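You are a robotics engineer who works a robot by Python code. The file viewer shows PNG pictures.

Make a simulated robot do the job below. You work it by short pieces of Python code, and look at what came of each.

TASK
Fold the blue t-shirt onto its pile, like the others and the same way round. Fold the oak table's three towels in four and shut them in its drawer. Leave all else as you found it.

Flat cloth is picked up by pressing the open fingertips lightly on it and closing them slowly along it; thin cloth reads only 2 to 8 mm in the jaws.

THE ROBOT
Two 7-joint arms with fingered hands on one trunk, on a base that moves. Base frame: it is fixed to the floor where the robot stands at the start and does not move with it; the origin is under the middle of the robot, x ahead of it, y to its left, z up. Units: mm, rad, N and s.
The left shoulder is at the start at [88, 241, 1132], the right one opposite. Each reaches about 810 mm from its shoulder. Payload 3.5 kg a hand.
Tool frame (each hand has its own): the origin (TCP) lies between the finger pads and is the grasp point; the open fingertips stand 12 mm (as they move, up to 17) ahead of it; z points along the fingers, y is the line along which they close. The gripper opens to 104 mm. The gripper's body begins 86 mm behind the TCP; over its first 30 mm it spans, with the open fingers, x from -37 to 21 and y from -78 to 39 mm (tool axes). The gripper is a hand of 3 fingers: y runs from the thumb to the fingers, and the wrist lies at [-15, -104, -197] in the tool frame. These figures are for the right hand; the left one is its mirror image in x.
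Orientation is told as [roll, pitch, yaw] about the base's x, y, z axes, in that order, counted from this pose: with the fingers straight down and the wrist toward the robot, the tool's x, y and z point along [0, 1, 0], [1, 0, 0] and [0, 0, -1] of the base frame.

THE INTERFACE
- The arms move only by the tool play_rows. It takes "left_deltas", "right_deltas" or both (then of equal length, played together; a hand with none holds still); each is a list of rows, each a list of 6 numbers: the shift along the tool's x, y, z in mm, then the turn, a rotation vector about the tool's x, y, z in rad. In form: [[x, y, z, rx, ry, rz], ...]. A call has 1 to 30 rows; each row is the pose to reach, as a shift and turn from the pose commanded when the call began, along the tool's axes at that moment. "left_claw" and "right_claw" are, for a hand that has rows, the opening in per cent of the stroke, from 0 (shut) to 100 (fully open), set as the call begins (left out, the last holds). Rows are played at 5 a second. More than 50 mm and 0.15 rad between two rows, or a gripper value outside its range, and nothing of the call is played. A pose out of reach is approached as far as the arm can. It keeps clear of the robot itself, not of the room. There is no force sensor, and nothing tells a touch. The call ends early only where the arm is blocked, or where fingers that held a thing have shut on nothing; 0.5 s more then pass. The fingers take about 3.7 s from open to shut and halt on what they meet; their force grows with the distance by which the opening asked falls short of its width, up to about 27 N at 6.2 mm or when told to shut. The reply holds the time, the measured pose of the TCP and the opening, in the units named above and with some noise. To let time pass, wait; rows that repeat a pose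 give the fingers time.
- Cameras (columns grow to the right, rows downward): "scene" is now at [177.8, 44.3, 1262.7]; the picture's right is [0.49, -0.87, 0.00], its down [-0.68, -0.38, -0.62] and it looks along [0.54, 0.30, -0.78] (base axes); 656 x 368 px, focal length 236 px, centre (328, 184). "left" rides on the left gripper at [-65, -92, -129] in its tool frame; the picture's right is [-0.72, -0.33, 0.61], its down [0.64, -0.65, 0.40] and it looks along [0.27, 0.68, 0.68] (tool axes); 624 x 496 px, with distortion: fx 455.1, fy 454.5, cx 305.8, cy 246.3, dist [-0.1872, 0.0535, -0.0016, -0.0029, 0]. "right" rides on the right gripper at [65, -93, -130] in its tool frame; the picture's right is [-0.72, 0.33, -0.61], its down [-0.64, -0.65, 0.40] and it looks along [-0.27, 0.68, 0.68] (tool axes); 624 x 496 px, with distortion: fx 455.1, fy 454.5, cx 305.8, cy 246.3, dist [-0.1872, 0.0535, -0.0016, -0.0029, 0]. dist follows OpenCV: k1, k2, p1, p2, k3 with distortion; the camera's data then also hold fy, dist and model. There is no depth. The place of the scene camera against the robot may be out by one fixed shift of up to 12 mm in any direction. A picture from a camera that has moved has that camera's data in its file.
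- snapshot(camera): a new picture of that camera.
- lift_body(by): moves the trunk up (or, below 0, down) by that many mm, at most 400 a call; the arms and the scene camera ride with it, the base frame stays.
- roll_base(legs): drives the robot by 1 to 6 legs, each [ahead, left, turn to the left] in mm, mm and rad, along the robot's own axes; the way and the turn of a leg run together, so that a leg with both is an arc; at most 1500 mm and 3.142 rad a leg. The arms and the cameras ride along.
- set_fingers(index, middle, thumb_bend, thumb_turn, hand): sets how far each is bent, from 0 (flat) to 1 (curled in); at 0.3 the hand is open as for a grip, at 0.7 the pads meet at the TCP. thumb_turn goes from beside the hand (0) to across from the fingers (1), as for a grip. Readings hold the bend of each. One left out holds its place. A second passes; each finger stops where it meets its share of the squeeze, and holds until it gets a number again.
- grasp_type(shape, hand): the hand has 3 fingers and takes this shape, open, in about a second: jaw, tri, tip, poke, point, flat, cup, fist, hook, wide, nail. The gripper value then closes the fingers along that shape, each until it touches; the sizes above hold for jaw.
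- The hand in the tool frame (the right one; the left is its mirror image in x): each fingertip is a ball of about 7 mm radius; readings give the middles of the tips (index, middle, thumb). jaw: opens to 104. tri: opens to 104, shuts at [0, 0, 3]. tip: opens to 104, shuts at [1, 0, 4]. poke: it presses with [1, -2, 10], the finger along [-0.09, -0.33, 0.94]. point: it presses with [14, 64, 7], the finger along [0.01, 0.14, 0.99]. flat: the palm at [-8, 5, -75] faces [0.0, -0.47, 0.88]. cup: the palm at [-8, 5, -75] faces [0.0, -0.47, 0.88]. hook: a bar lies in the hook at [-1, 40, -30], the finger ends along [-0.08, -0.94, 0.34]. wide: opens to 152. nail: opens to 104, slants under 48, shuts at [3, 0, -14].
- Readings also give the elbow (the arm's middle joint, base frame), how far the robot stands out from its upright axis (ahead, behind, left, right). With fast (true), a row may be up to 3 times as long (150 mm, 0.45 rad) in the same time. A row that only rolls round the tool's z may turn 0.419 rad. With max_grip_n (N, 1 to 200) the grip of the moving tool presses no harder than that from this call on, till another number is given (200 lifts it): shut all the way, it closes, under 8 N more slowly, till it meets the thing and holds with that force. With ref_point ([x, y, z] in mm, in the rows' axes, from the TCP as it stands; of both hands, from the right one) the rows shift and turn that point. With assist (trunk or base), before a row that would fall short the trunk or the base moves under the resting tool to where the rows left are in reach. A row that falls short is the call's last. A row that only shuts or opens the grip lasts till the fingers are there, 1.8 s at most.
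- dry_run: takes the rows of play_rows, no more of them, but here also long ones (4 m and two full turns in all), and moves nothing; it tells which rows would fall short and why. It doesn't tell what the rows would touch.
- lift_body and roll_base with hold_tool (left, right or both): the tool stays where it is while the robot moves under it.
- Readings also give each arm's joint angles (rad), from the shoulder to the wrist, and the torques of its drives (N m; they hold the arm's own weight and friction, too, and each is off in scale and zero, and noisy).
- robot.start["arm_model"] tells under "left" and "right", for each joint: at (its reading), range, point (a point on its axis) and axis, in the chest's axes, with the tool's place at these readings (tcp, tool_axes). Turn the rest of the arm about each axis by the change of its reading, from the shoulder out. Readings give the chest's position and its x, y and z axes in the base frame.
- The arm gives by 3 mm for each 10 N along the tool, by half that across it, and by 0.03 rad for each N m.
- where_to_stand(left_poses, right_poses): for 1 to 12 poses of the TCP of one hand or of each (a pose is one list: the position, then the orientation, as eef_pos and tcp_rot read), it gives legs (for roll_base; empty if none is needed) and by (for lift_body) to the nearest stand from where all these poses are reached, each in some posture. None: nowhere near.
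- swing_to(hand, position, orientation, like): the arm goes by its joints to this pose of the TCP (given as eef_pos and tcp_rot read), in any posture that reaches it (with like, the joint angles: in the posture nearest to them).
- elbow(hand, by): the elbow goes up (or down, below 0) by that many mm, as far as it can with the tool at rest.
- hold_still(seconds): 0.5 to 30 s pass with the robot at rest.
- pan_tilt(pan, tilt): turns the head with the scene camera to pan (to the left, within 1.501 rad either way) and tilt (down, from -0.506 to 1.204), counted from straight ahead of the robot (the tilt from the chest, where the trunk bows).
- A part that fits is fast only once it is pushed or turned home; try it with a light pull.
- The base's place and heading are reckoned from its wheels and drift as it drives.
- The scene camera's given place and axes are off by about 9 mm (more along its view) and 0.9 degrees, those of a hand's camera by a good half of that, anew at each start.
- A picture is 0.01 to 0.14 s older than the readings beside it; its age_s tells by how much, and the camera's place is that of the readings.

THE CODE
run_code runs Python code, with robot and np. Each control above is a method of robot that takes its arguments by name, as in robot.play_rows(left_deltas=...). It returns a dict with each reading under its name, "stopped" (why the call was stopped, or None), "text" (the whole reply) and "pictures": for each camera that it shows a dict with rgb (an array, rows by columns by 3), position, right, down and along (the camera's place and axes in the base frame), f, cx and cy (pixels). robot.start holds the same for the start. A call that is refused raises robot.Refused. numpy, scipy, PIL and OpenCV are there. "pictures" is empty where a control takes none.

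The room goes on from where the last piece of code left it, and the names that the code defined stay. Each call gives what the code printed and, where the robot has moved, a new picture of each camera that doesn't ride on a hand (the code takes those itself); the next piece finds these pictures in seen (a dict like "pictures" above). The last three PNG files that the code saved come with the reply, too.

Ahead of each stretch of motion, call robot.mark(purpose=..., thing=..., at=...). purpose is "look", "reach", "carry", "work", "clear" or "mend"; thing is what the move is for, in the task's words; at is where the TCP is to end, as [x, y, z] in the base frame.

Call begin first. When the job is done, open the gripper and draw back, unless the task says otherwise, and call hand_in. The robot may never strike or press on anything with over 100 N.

Request:
begin()

```text
The code runs in /workdir/runs/start0.
time: 0.0
left_eef_pos: [379.8, 365.3, 899.2]
left_tcp_rot: [0.0, 0.0, 0.0]
left_finger_gap: 103.7
left_shape: jaw
left_bend: [0.3, 0.3, 0.3, 0.97]
left_fingertips: [[-6.2, 58.7, 3.2], [11.7, 59.4, 4.1], [-0.1, -58.9, 2.1]]
left_joint angles: [-0.056, 0.819, 0.499, 2.508, 0.89, -1.641, 0.407]
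left_joint torques: [3.91, 8.62, 2.37, 1.81, -0.1, 0.59, 0.13]
left_elbow: [65.0, 470.0, 936.0]
right_eef_pos: [566.5, 21.0, 899.4]
right_tcp_rot: [-0.002, 0.002, 0.0]
right_finger_gap: 103.7
right_shape: jaw
right_bend: [0.3, 0.3, 0.3, 0.97]
right_fingertips: [[5.9, 57.7, 2.9], [-11.7, 57.8, 4.6], [-0.1, -58.8, 2.0]]
right_joint angles: [1.316, 0.093, -1.134, 1.58, 0.473, -1.7, 1.143]
right_joint torques: [14.22, -2.31, 4.52, 2.58, -0.53, 0.33, 0.05]
right_elbow: [366.0, -243.0, 1012.0]
trunk travel left (down, up): [-230.0, 524.0]
robot x, y, heading: [2.3, 1.1, -0.005]
stands out: [640.0, 240.0, 550.0, 310.0]
chest position: [68.6, -0.0, 1135.8]
chest axes: [[0.9817, 0.0, -0.1905], [0.0, 1.0, 0.0], [0.1905, 0.0, 0.9817]]
head pan, tilt: [0.508, 0.901]
at 0 s; pictures: scene
```

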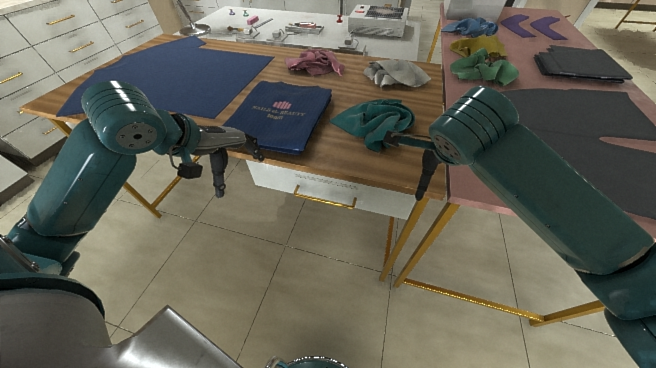

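```python
from PIL import Image
import cv2, json
print(robot.start.keys())
p=robot.start['pictures']['scene']
print({k:v for k,v in p.items() if k!='rgb'})
Image.fromarray(p['rgb']).resize((1968,1104),Image.LANCZOS).save('s0.png')
print(robot.start['arm_model'])
print([m for m in dir(robot) if not m.startswith('_')])
```

```text
dict_keys(['stopped', 'text', 'time', 'left_eef_pos', 'left_tcp_rot', 'left_finger_gap', 'left_shape', 'left_bend', 'left_fingertips', 'left_joint angles', 'left_joint torques', 'left_elbow', 'right_eef_pos', 'right_tcp_rot', 'right_finger_gap', 'right_shape', 'right_bend', 'right_fingertips', 'right_joint angles', 'right_joint torques', 'right_elbow', 'trunk travel left (down, up)', 'robot x, y, heading', 'stands out', 'chest position', 'chest axes', 'head pan, tilt', 'pictures', 'arm_model'])
{'position': array([ 177.8,   44.3, 1262.7]), 'right': array([ 0.4867, -0.8736,  0.    ]), 'down': array([-0.6841, -0.3812, -0.6218]), 'along': array([ 0.5432,  0.3027, -0.7832]), 'f': 235.8, 'cx': 328.0, 'cy': 184.0, 'age_s': 0.036}
{'left': {'at': [-0.05585, 0.81821, 0.49986, 2.50821, 0.88942, -1.64113, 0.40579], 'range': [[-1.15192, 2.96706], [-0.40143, 2.56563], [-2.56563, 2.56563], [0.03491, 2.51327], [-2.86234, 2.86234], [-2.00713, 2.00713], [-3.00197, 3.00197]], 'point': [[20.0, 173.5, 0.0], [20.0, 240.5, 0.0], [16.5, 306.6, -61.7], [34.2, 470.1, -197.2], [104.3, 454.9, -137.0], [210.5, 380.3, 0.8], [251.4, 380.3, -36.1]], 'axis': [[0.0, -1.0, 0.0], [0.9984, 0.0, -0.0559], [0.0382, -0.7299, 0.6825], [0.4428, -0.5999, -0.6664], [-0.5611, 0.3944, -0.7278], [-0.2644, -0.9185, -0.2939], [-0.743, -0.0003, 0.6693]], 'slides': [False, False, False, False, False, False, False], 'tcp': [350.6, 365.3, -173.0], 'tool_axes': [[0.0002, 1.0, 0.0007], [0.9817, -0.0004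, 0.1906], [0.1906, 0.0006, -0.9817]]}, 'right': {'at': [1.3158, 0.0932, -1.13464, 1.57882, 0.47368, -1.6996, 1.14371], 'range': [[-1.15192, 2.96706], [-0.40143, 2.56563], [-2.56563, 2.56563], [0.03491, 2.51327], [-2.86234, 2.86234], [-2.00713, 2.00713], [-3.00197, 3.00197]], 'point': [[20.0, -173.5, 0.0], [20.0, -240.5, 0.0], [107.2, -248.9, -22.7], [316.0, -242.7, -64.6], [359.8, -164.7, -37.1], [394.0, 6.3, 36.7], [434.8, 6.2, -0.2]], 'axis': [[0.0, -1.0, 0.0], [-0.2523, 0.0, -0.9676], [0.9634, -0.0931, -0.2512], [0.1906, -0.4206, 0.887], [0.1806, 0.9032, 0.3895], [0.6098, -0.4135, 0.6761], [0.7421, -0.0015, -0.6703]], 'slides': [False, False, False, False, False, False, False], 'tcp': [533.9, 21.0, -137.3], 'tool_axes': [[0.0006, 1.0, -0.0016], [0.9819, -0.0003, 0.1893], [0.1893, -0.0017, -0.9819]]}}
['Refused', 'start']
at 0 s; pictures: s0.png
```

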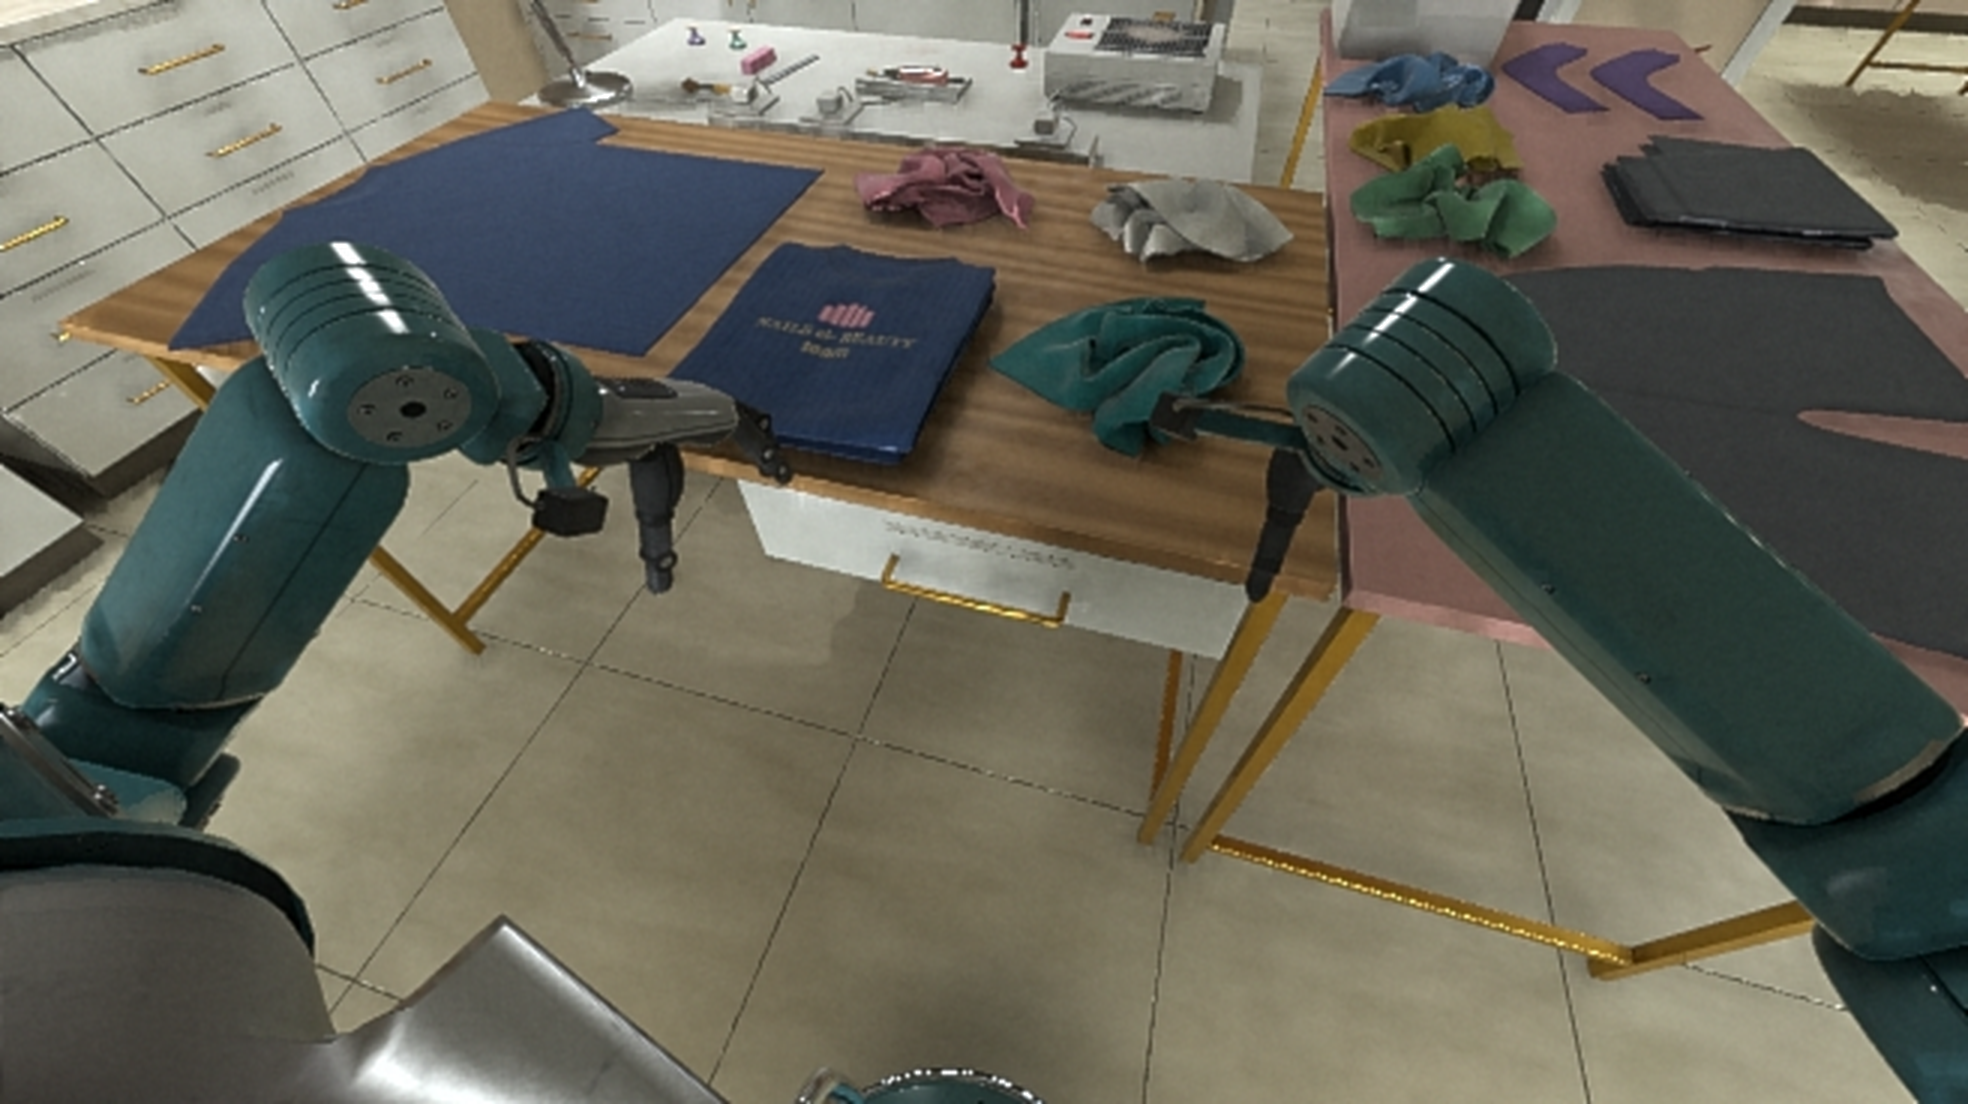

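```python
L0=robot.snapshot(camera='left'); R0=robot.snapshot(camera='right')
print(L0['text'])
for n,r in (('left',L0),('right',R0)):
    p=r['pictures'][n]; print({k:v for k,v in p.items() if k!='rgb'})
    Image.fromarray(p['rgb']).resize((1248,992),Image.LANCZOS).save(n+'0.png')
```

```text
taken
{'position': array([ 287.9,  301.1, 1028.2]), 'right': array([-0.3274, -0.7178, -0.6145]), 'down': array([-0.6511,  0.6426, -0.4038]), 'along': array([ 0.6847,  0.2679, -0.6777]), 'f': 455.1, 'cx': 305.8, 'cy': 246.3, 'fy': 454.5, 'dist': array([-0.1872,  0.0535, -0.0016, -0.0029,  0.    ]), 'model': 'radial', 'age_s': 0.037}
{'position': array([ 474.7,   87.7, 1029.3]), 'right': array([ 0.3253, -0.7192,  0.6139]), 'down': array([-0.6542, -0.6399, -0.4031]), 'along': array([ 0.6828, -0.2705, -0.6786]), 'f': 455.1, 'cx': 305.8, 'cy': 246.3, 'fy': 454.5, 'dist': array([-0.1872,  0.0535, -0.0016, -0.0029,  0.    ]), 'model': 'radial', 'age_s': 0.049}
at 0 s; pictures: left0.png, right0.png
```

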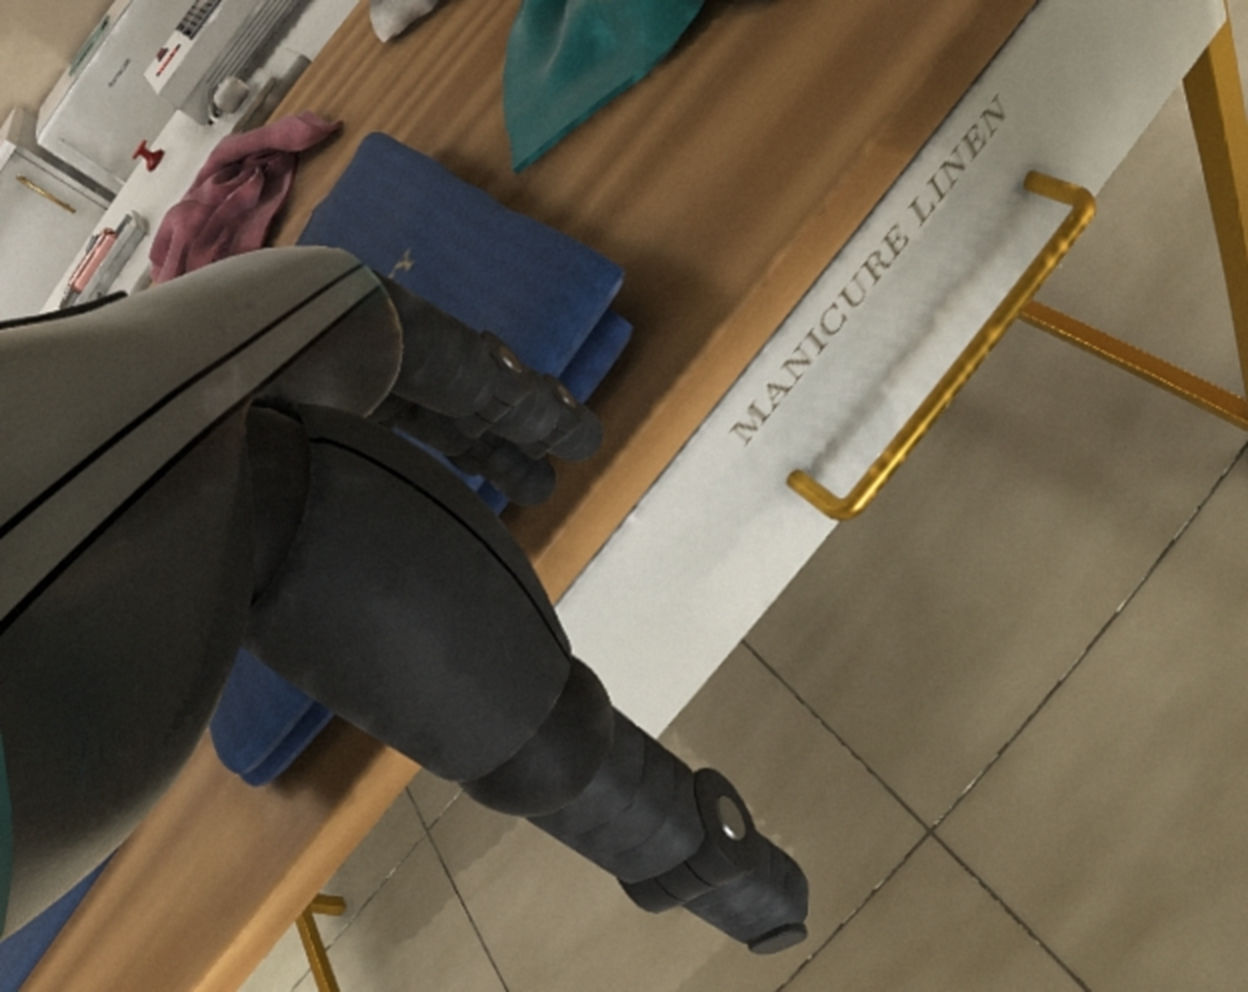

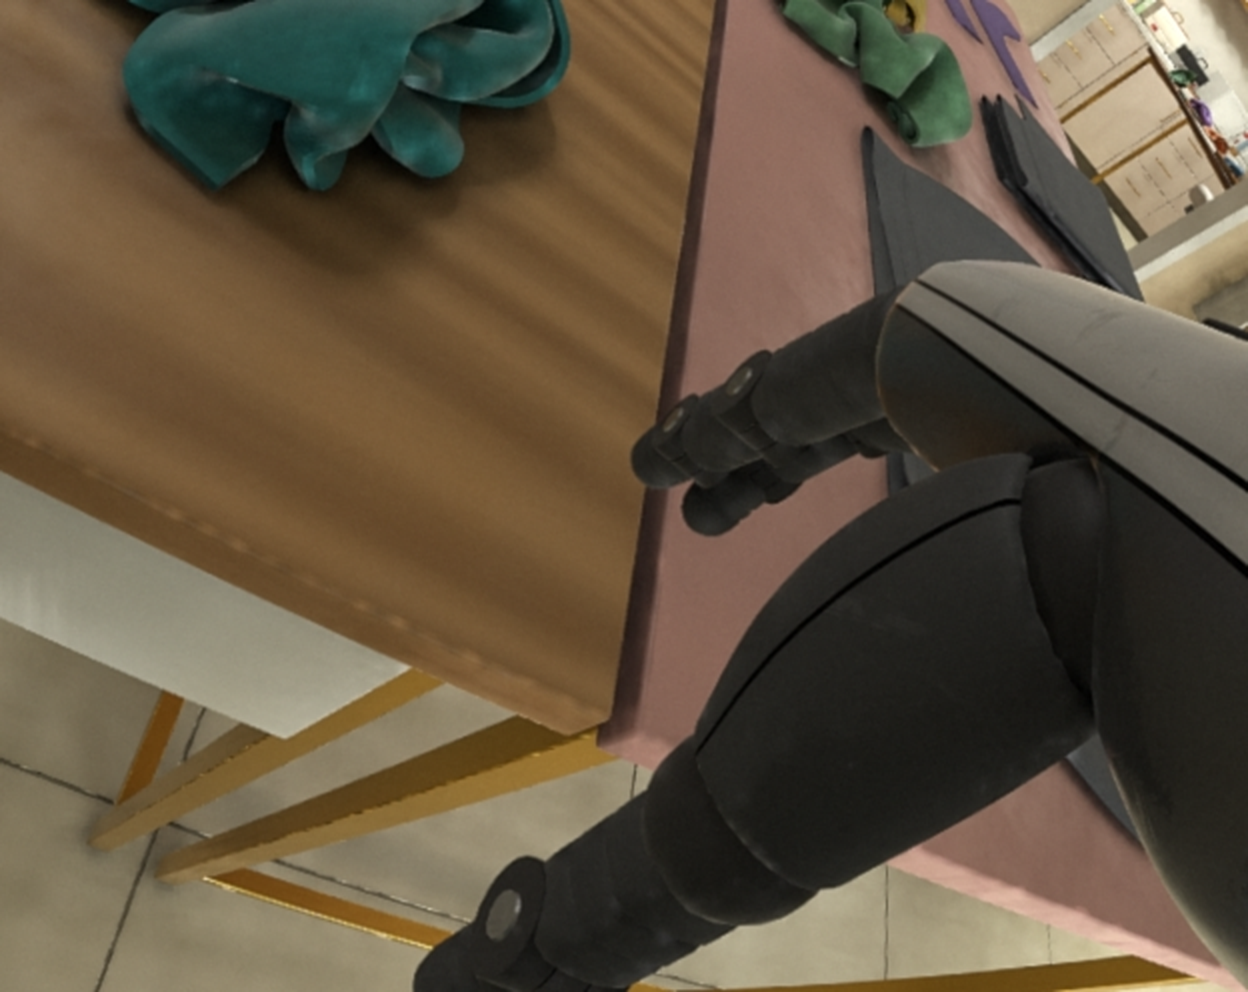

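```python
from scipy.spatial.transform import Rotation as Rot
def ray(p,u,v):
    if 'dist' in p and p.get('dist') is not None:
        K=np.array([[p['f'],0,p['cx']],[0,p['fy'],p['cy']],[0,0,1]])
        q=cv2.undistortPointsIter(np.array([[[u,v]]],float),K,np.array(p['dist']),None,None,(3,50,1e-9))[0,0]
    else: q=[(u-p['cx'])/p['f'],(v-p['cy'])/p['f']]
    d=q[0]*np.array(p['right'])+q[1]*np.array(p['down'])+np.array(p['along'])
    return np.array(p['position'],float),d/np.linalg.norm(d)
def onz(p,u,v,z):
    o,d=ray(p,u,v); return o+d*(z-o[2])/d[2]
def tri(*obs):
    A=np.zeros((3,3));b=np.zeros(3);rs=[]
    for p,u,v in obs:
        o,d=ray(p,u,v);M=np.eye(3)-np.outer(d,d);A+=M;b+=M@o;rs.append((o,M))
    x=np.linalg.solve(A,b); return x.round(1),[round(float(np.linalg.norm(M@(x-o))),1) for o,M in rs]
def proj(p,X):
    X=np.asarray(X,float)-np.array(p['position'])
    x=X@np.array(p['right']);y=X@np.array(p['down']);z=X@np.array(p['along'])
    z=np.where(z<1,np.nan,z)
    x=x/z;y=y/z
    if 'dist' in p and p.get('dist') is not None:
        k1,k2,p1,p2,k3=p['dist'];r2=x*x+y*y;s=1+k1*r2+k2*r2*r2+k3*r2**3
        x,y=x*s+2*p1*x*y+p2*(r2+2*x*x),y*s+p1*(r2+2*y*y)+2*p2*x*y
        return np.stack([x*p['f']+p['cx'],y*p['fy']+p['cy']],-1)
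    return np.stack([x*p['f']+p['cx'],y*p['f']+p['cy']],-1)
S0=robot.start['pictures']['scene'];l0=L0['pictures']['left'];r0=R0['pictures']['right']
def sc(u,k): return (u+0.5)/k-0.5
def T(*obs): return tri(*[(p,sc(u,k),sc(v,k)) for p,u,v,k in obs])
print('teal c1',T((S0,992,366,3),(l0,517,171,2)))
print('teal c2',T((S0,1138,458,3),(r0,218,187,2)))
print('handle L',T((S0,886,579,3),(l0,846,508,2)))
print('handle R',T((S0,1059,621,3),(l0,1087,205,2)))
print('drawer BR',T((S0,1219,657,3),(r0,287,738,2)))
print('leg',T((S0,1144,843,3),(r0,92,848,2)))
print('leg2',T((S0,1187,862,3),(r0,160,882,2)))
print('pile far right',T((S0,996,269,3),(l0,378,133,2)))
print('pink corner',T((S0,1028,229,3),(l0,342,124,2)))
print('pinktable corner',T((S0,1345,603,3),(r0,598,746,2)))
for u,v in [(1144,843),(1187,862),(478,652)]: print(onz(S0,sc(u,3),sc(v,3),0))
for u,v in [(92,848),(160,882)]: print(onz(r0,sc(u,2),sc(v,2),0))
```

```text
teal c1 (array([727.3, 346.5, 805.6]), [9.8, 9.8])
teal c2 (array([678. , 159.8, 801.2]), [9.7, 9.7])
handle L (array([498. , 332.2, 709.2]), [10.3, 10.3])
handle R (array([547. , 166.2, 693.4]), [10.9, 10.9])
drawer BR (array([632.6,  11.8, 604.4]), [0.7, 0.7])
leg (array([654. ,  -8.8, -71.3]), [11.2, 11.2])
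leg2 (array([667.6, -91.9, -92.4]), [9.5, 9.5])
pile far right (array([837.2, 400.6, 840.7]), [5.2, 5.2])
pink corner (array([989.2, 438.6, 813.1]), [8.9, 8.9])
pinktable corner (array([643. , -62.8, 749.4]), [3.8, 3.8])
[630.45860901 -16.43211399   0.        ]
[636.71140991 -91.29563629   0.        ]
[ 320.92563727 1314.61504281    0.        ]
[640.65196281   7.78709075   0.        ]
[649.48863965 -68.4737993    0.        ]
at 0 s; pictures: none, as the robot has not moved
```

```python
from PIL import ImageDraw
def ortho(p,z,x0,x1,y0,y1,s=1.0,name=None,grid=100):
    # top view: image up = +x, image left = +y
    xs=x1-(np.arange(int((x1-x0)*s))+.5)/s; ys=y1-(np.arange(int((y1-y0)*s))+.5)/s
    Y,X=np.meshgrid(ys,xs); P=np.stack([X,Y,np.full_like(X,z)],-1)
    uv=np.nan_to_num(proj(p,P),nan=-100).astype(np.float32)
    im=cv2.remap(p['rgb'],uv[...,0],uv[...,1],cv2.INTER_CUBIC)
    I=Image.fromarray(im);d=ImageDraw.Draw(I,'RGBA')
    if grid:
        for x in range(int(np.ceil(x0/grid)*grid),int(x1)+1,grid):
            r=(x1-x)*s;d.line([(0,r),(I.width,r)],fill=(255,255,255,60));d.text((2,r),str(x),fill=(255,255,0,255))
        for y in range(int(np.ceil(y0/grid)*grid),int(y1)+1,grid):
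            c=(y1-y)*s;d.line([(c,0),(c,I.height)],fill=(255,255,255,60));d.text((c+2,2),str(y),fill=(255,255,0,255))
    if name:I.save(name)
    return I
ortho(S0,780,0,1400,-300,1900,0.8,'o0.png')
R_REF=np.array([[0,1,0],[1,0,0],[0,0,-1]],float).T
def rpy2R(r): return Rot.from_euler('xyz',r).as_matrix()@R_REF
def R2rpy(R): return Rot.from_matrix(R@R_REF.T).as_euler('xyz')
def tips(r,h): return np.array(r[h+'_eef_pos'])+np.array(r[h+'_fingertips'])@rpy2R(r[h+'_tcp_rot']).T
def crop(p,u0,v0,u1,v1,k,name=None,pts=None):
    I=Image.fromarray(p['rgb'][v0:v1,u0:u1]).resize(((u1-u0)*k,(v1-v0)*k),Image.BICUBIC)
    d=ImageDraw.Draw(I)
    if pts is not None:
        for q in proj(p,np.array(pts,float)):
            if np.isnan(q).any(): continue
            x,y=(q[0]-u0+.5)*k-.5,(q[1]-v0+.5)*k-.5; d.ellipse([x-3,y-3,x+3,y+3],outline=(255,0,0))
    if name:I.save(name)
    return I
crop(S0,180,110,460,220,6,'c0.png',np.vstack([tips(robot.start,'left'),tips(robot.start,'right')]))
a=crop(l0,0,0,624,496,2,None,tips(robot.start,'left'));b=crop(r0,0,0,624,496,2,None,tips(robot.start,'right'))
I=Image.new('RGB',(1600,700));I.paste(a.crop((200,292,1000,992)),(0,0));I.paste(b.crop((200,292,1000,992)),(800,0));I.save('c1.png')
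```

```text
at 0 s; pictures: o0.png, c0.png, c1.png
```

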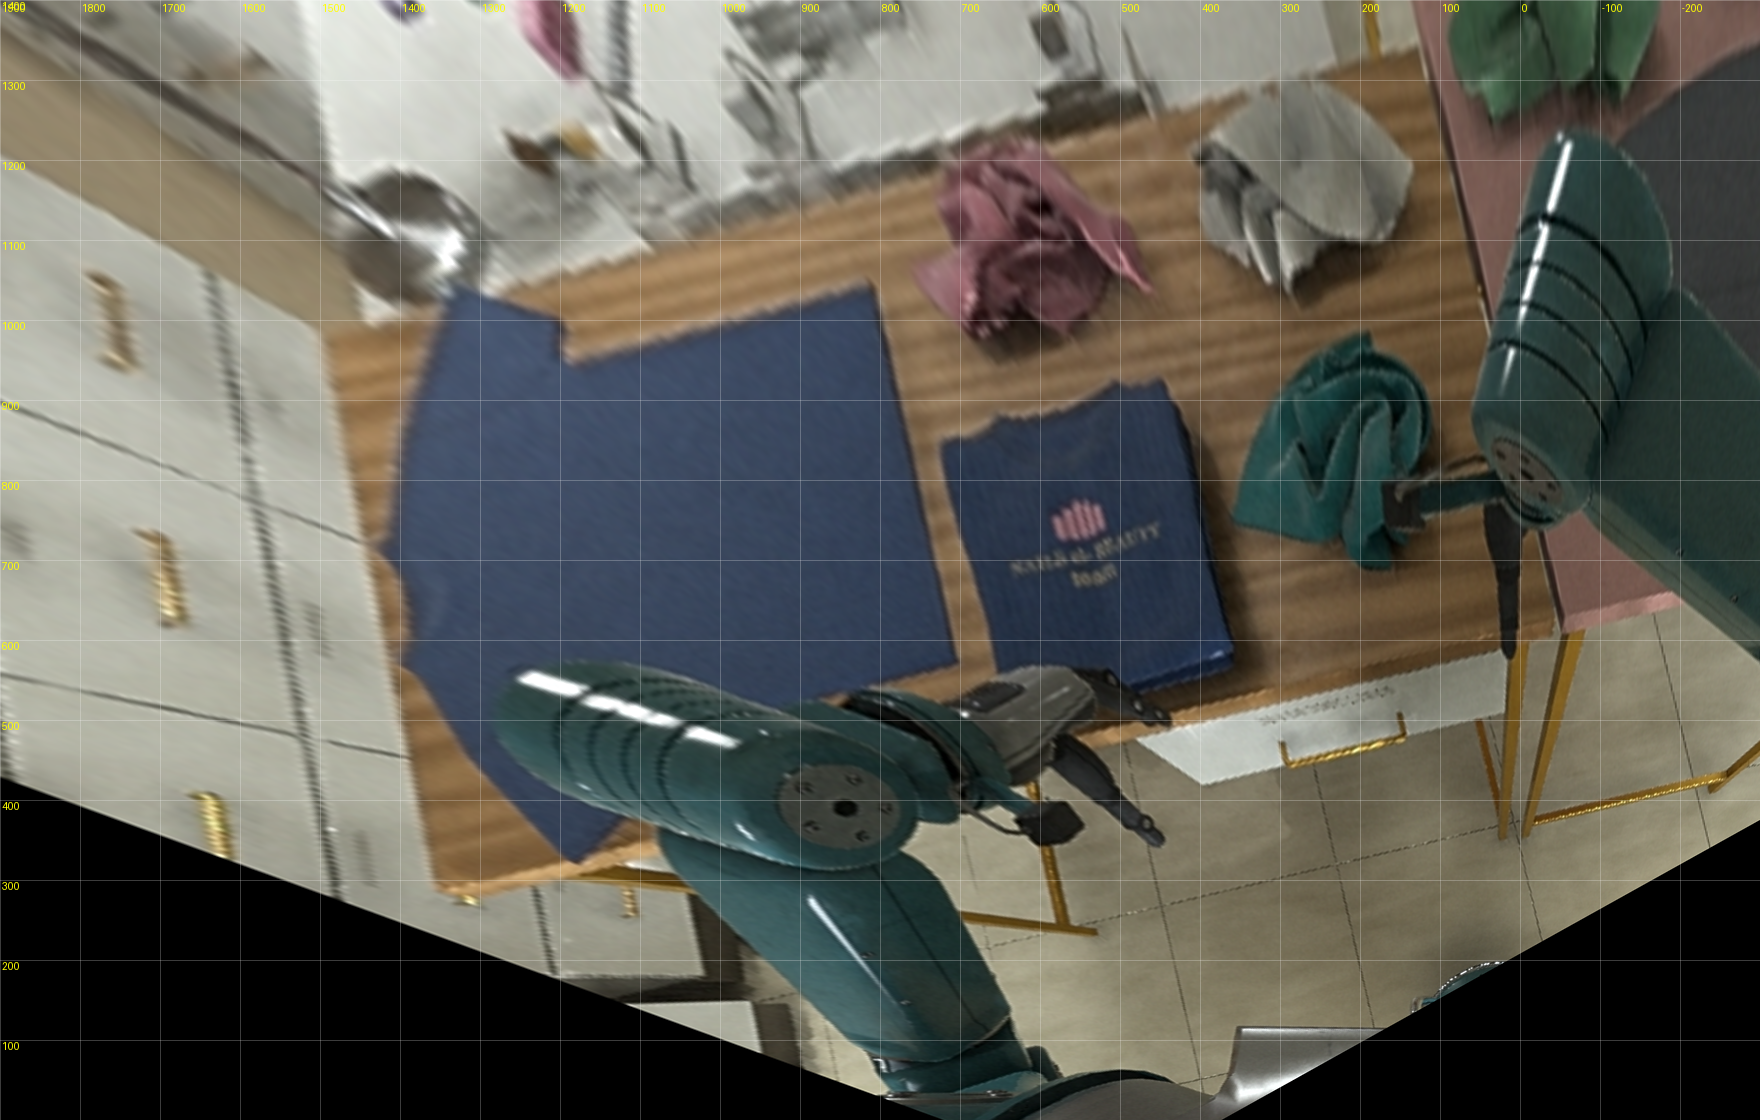

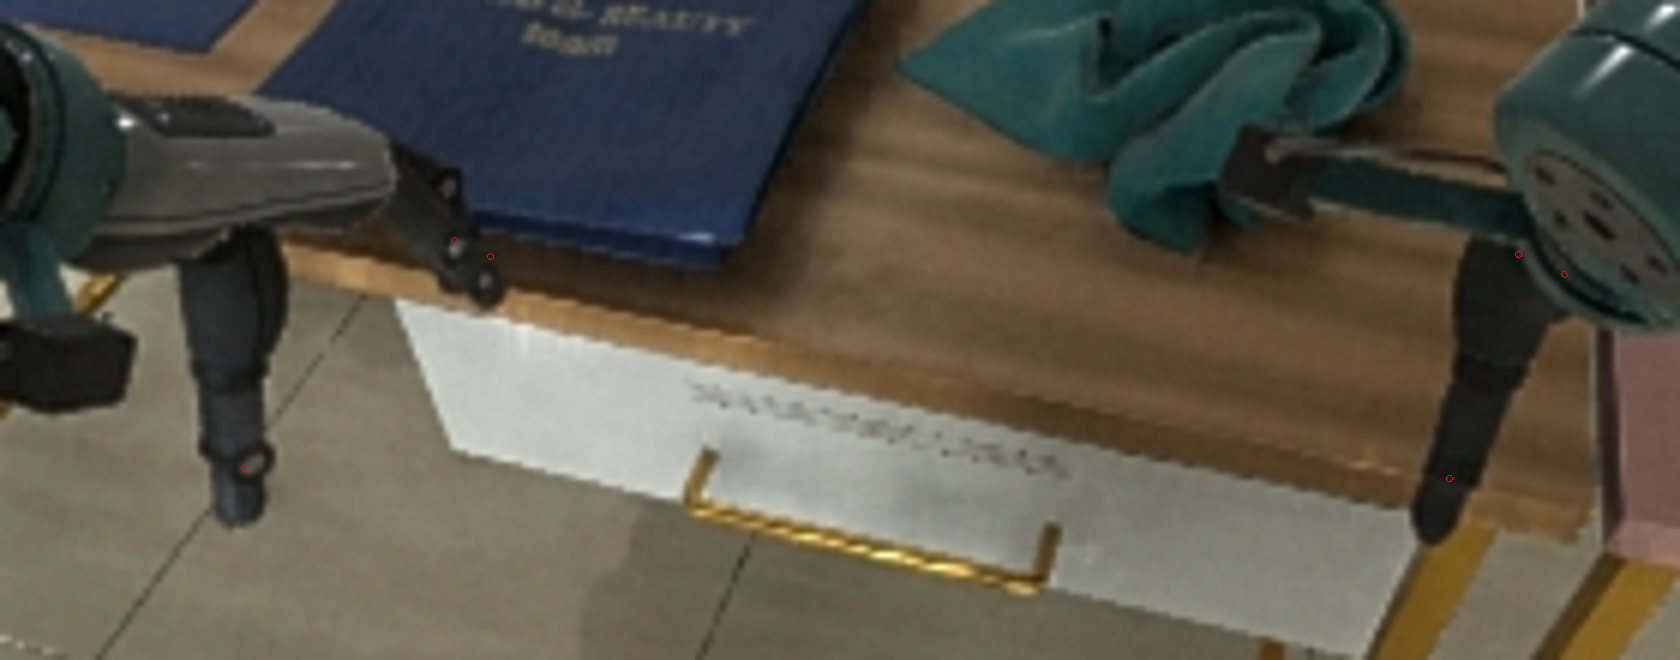

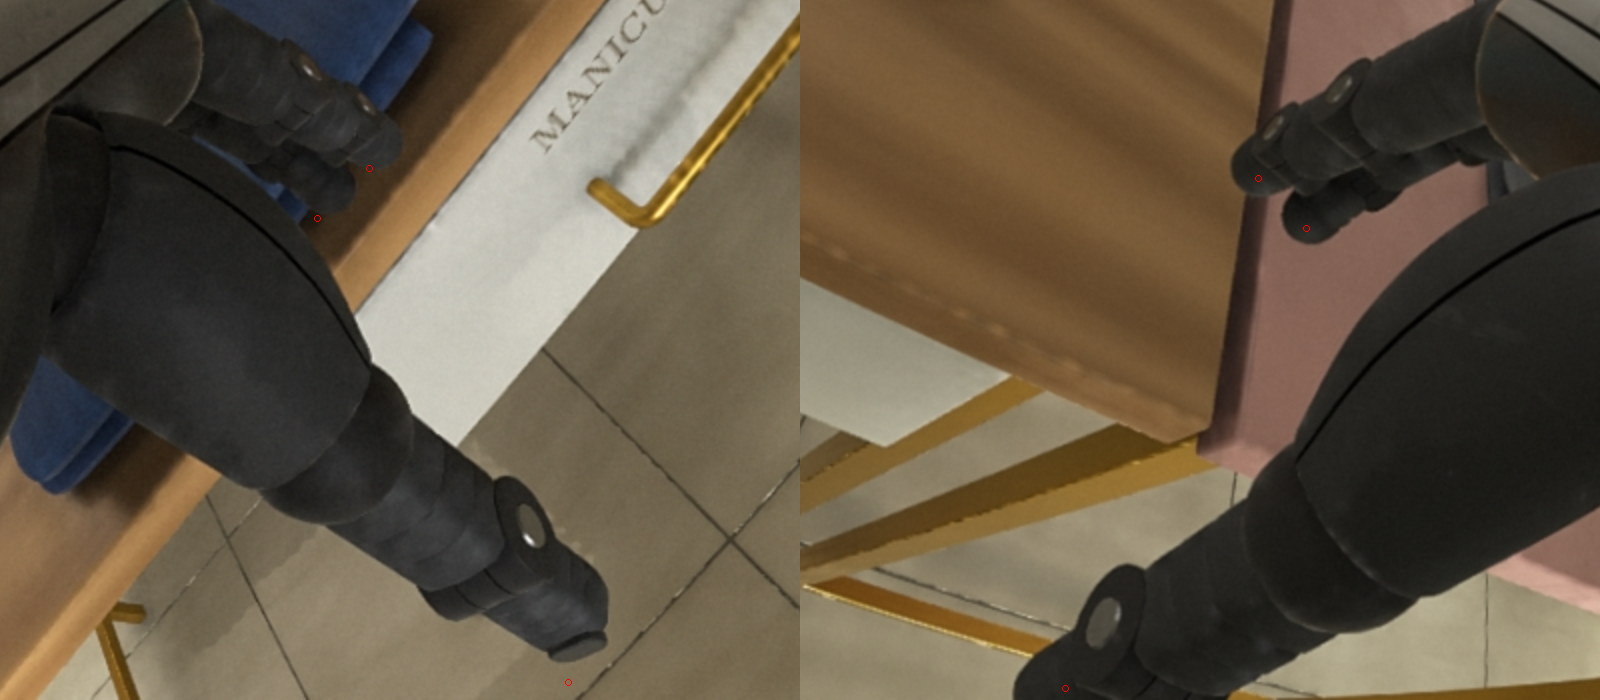

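```python
robot.mark(purpose='look',thing='blue t-shirt and the floor in front of it',at=[380,365,899])
r1=robot.pan_tilt(pan=1.25,tilt=0.75)
print(r1['text'])
S1=robot.snapshot(camera='scene')['pictures']['scene']
print({k:v for k,v in S1.items() if k!='rgb'})
Image.fromarray(S1['rgb']).resize((1968,1104),Image.LANCZOS).save('s1.png')
```

```text
time: 1.5
left_eef_pos: [379.8, 365.3, 899.2]
left_tcp_rot: [0.0, 0.0, 0.0]
left_finger_gap: 103.7
left_shape: jaw
left_bend: [0.3, 0.3, 0.3, 0.97]
left_fingertips: [[-6.2, 58.7, 3.2], [11.7, 59.4, 4.1], [-0.1, -58.9, 2.1]]
left_joint angles: [-0.056, 0.819, 0.499, 2.508, 0.89, -1.641, 0.407]
left_joint torques: [3.85, 8.54, 2.31, 1.76, -0.1, 0.58, 0.13]
left_elbow: [65.0, 470.0, 936.0]
right_eef_pos: [566.5, 21.0, 899.4]
right_tcp_rot: [-0.002, 0.002, 0.0]
right_finger_gap: 103.7
right_shape: jaw
right_bend: [0.3, 0.3, 0.3, 0.97]
right_fingertips: [[5.9, 57.7, 2.9], [-11.7, 57.8, 4.6], [-0.1, -58.8, 2.0]]
right_joint angles: [1.316, 0.093, -1.134, 1.58, 0.473, -1.7, 1.143]
right_joint torques: [14.05, -2.3, 4.65, 2.17, -0.54, 0.34, 0.02]
right_elbow: [366.0, -243.0, 1012.0]
trunk travel left (down, up): [-230.0, 524.0]
robot x, y, heading: [2.3, 1.1, -0.005]
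stands out: [640.0, 240.0, 550.0, 310.0]
chest position: [68.6, -0.0, 1135.8]
chest axes: [[0.9817, 0.0, -0.1905], [0.0, 1.0, 0.0], [0.1905, 0.0, 0.9817]]
head pan, tilt: [1.248, 0.749]
{'position': array([ 130.4,   95.9, 1277.1]), 'right': array([ 0.9485, -0.3167,  0.    ]), 'down': array([-0.2157, -0.646 , -0.7322]), 'along': array([ 0.2319,  0.6945, -0.6811]), 'f': 235.8, 'cx': 328.0, 'cy': 184.0, 'age_s': 0.019}
at 1 s; pictures: scene, s1.png
```

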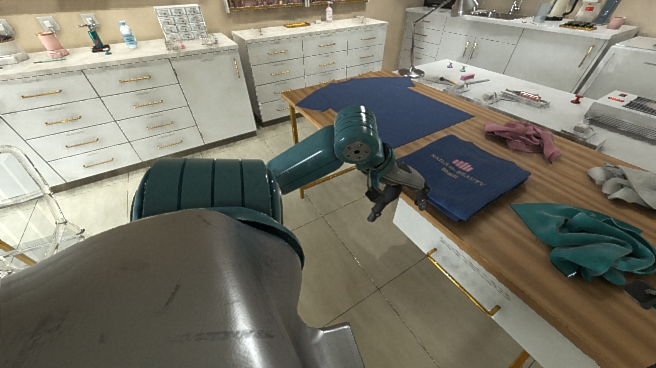

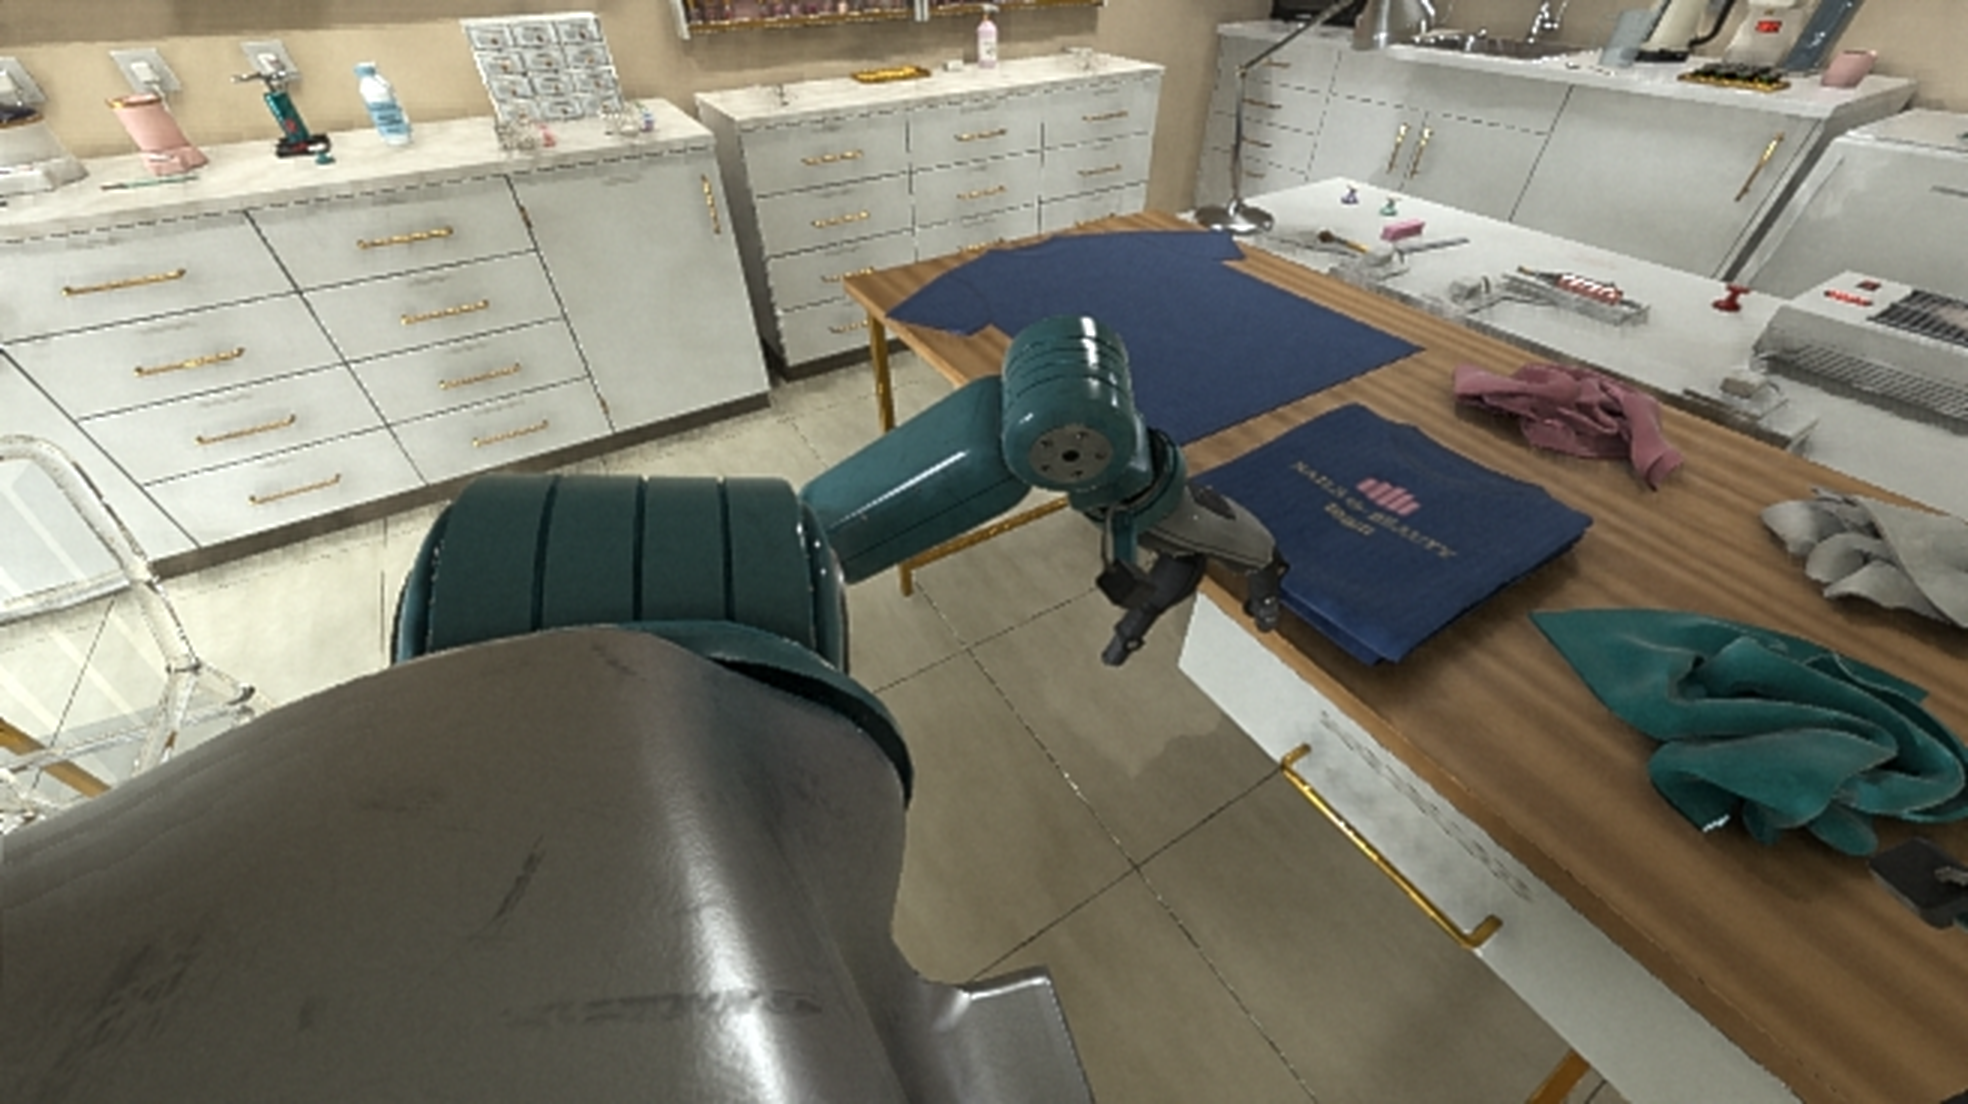

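```python
def snap(cam,n=4):
    ps=[robot.snapshot(camera=cam)['pictures'][cam] for _ in range(n)]
    p=dict(ps[-1]);p['rgb']=np.mean([q['rgb'] for q in ps],0).round().astype(np.uint8);p['cam']=cam
    return p
S1=snap('scene');S0['cam']='scene';l0['cam']='left';r0['cam']='right'
ortho(S1,0,-1200,1200,-200,2400,0.4,'o1.png',grid=200)
def sheet(items,name,k=10,h=12,cols=6):
    # items: (label,p,u,v)
    W=(2*h+1)*k;rows=(len(items)+cols-1)//cols
    I=Image.new('RGB',(cols*(W+4),rows*(W+4)))
    for i,(lab,p,u,v) in enumerate(items):
        M=np.array([[1/k,0,u-(W-1)/2/k],[0,1/k,v-(W-1)/2/k]])
        im=cv2.warpAffine(p['rgb'],M,(W,W),flags=cv2.INTER_CUBIC|cv2.WARP_INVERSE_MAP)
        J=Image.fromarray(im);d=ImageDraw.Draw(J);c=(W-1)/2
        d.line([(c-14,c),(c-5,c)],fill='red');d.line([(c+5,c),(c+14,c)],fill='red');d.line([(c,c-14),(c,c-5)],fill='red');d.line([(c,c+5),(c,c+14)],fill='red')
        d.text((2,2),f'{lab} {u:.1f},{v:.1f}',fill='yellow')
        I.paste(J,((i%cols)*(W+4),(i//cols)*(W+4)))
    I.save(name)
PICS={'S0':S0,'S1':S1,'l0':l0,'r0':r0}
K={'S0':3,'S1':3,'l0':2,'r0':2}
raw={'teal1':{'S0':(992,366),'S1':(1532,614),'l0':(517,171)},
'teal2':{'S0':(1138,458),'S1':(1706,832),'r0':(218,187)},
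'hL':{'S0':(887,579),'S1':(1288,766),'l0':(846,508)},
'hR':{'S0':(1058,620),'S1':(1473,943),'l0':(1087,205)},
'drBL':{'S0':(771,556),'S1':(1180,666)},
'drBR':{'S0':(1219,657),'r0':(287,738)},
'fl1':{'S0':(858,738),'S1':(1138,866),'l0':(931,832)},
'fl2':{'S0':(589,663),'S1':(970,648),'l0':(428,827)},
'fl3':{'S0':(1174,826),'r0':(160,820)},
'hemfar':{'S0':(824,171),'S1':(1425,350)},
'tabNL':{'S0':(57,325),'S1':(845,279)},
'slN':{'S0':(169,349),'S1':(886,316)},
'pink':{'S0':(1028,229),'S1':(1655,490),'l0':(342,124)},
'red':{'S0':(1019,50),'S1':(1735,292),'l0':(140,153)},
'wtab':{'S0':(675,17),'S1':(1340,177)},
'ptab':{'S0':(1345,603),'r0':(598,746)},
}
OBS={n:{c:(sc(u,K[c]),sc(v,K[c])) for c,(u,v) in d.items()} for n,d in raw.items()}
sheet([(n+' '+c,PICS[c],*uv) for n,d in OBS.items() for c,uv in d.items()],'sh.png',k=9,h=12,cols=8)
```

```text
at 1 s; pictures: o1.png, sh.png
```

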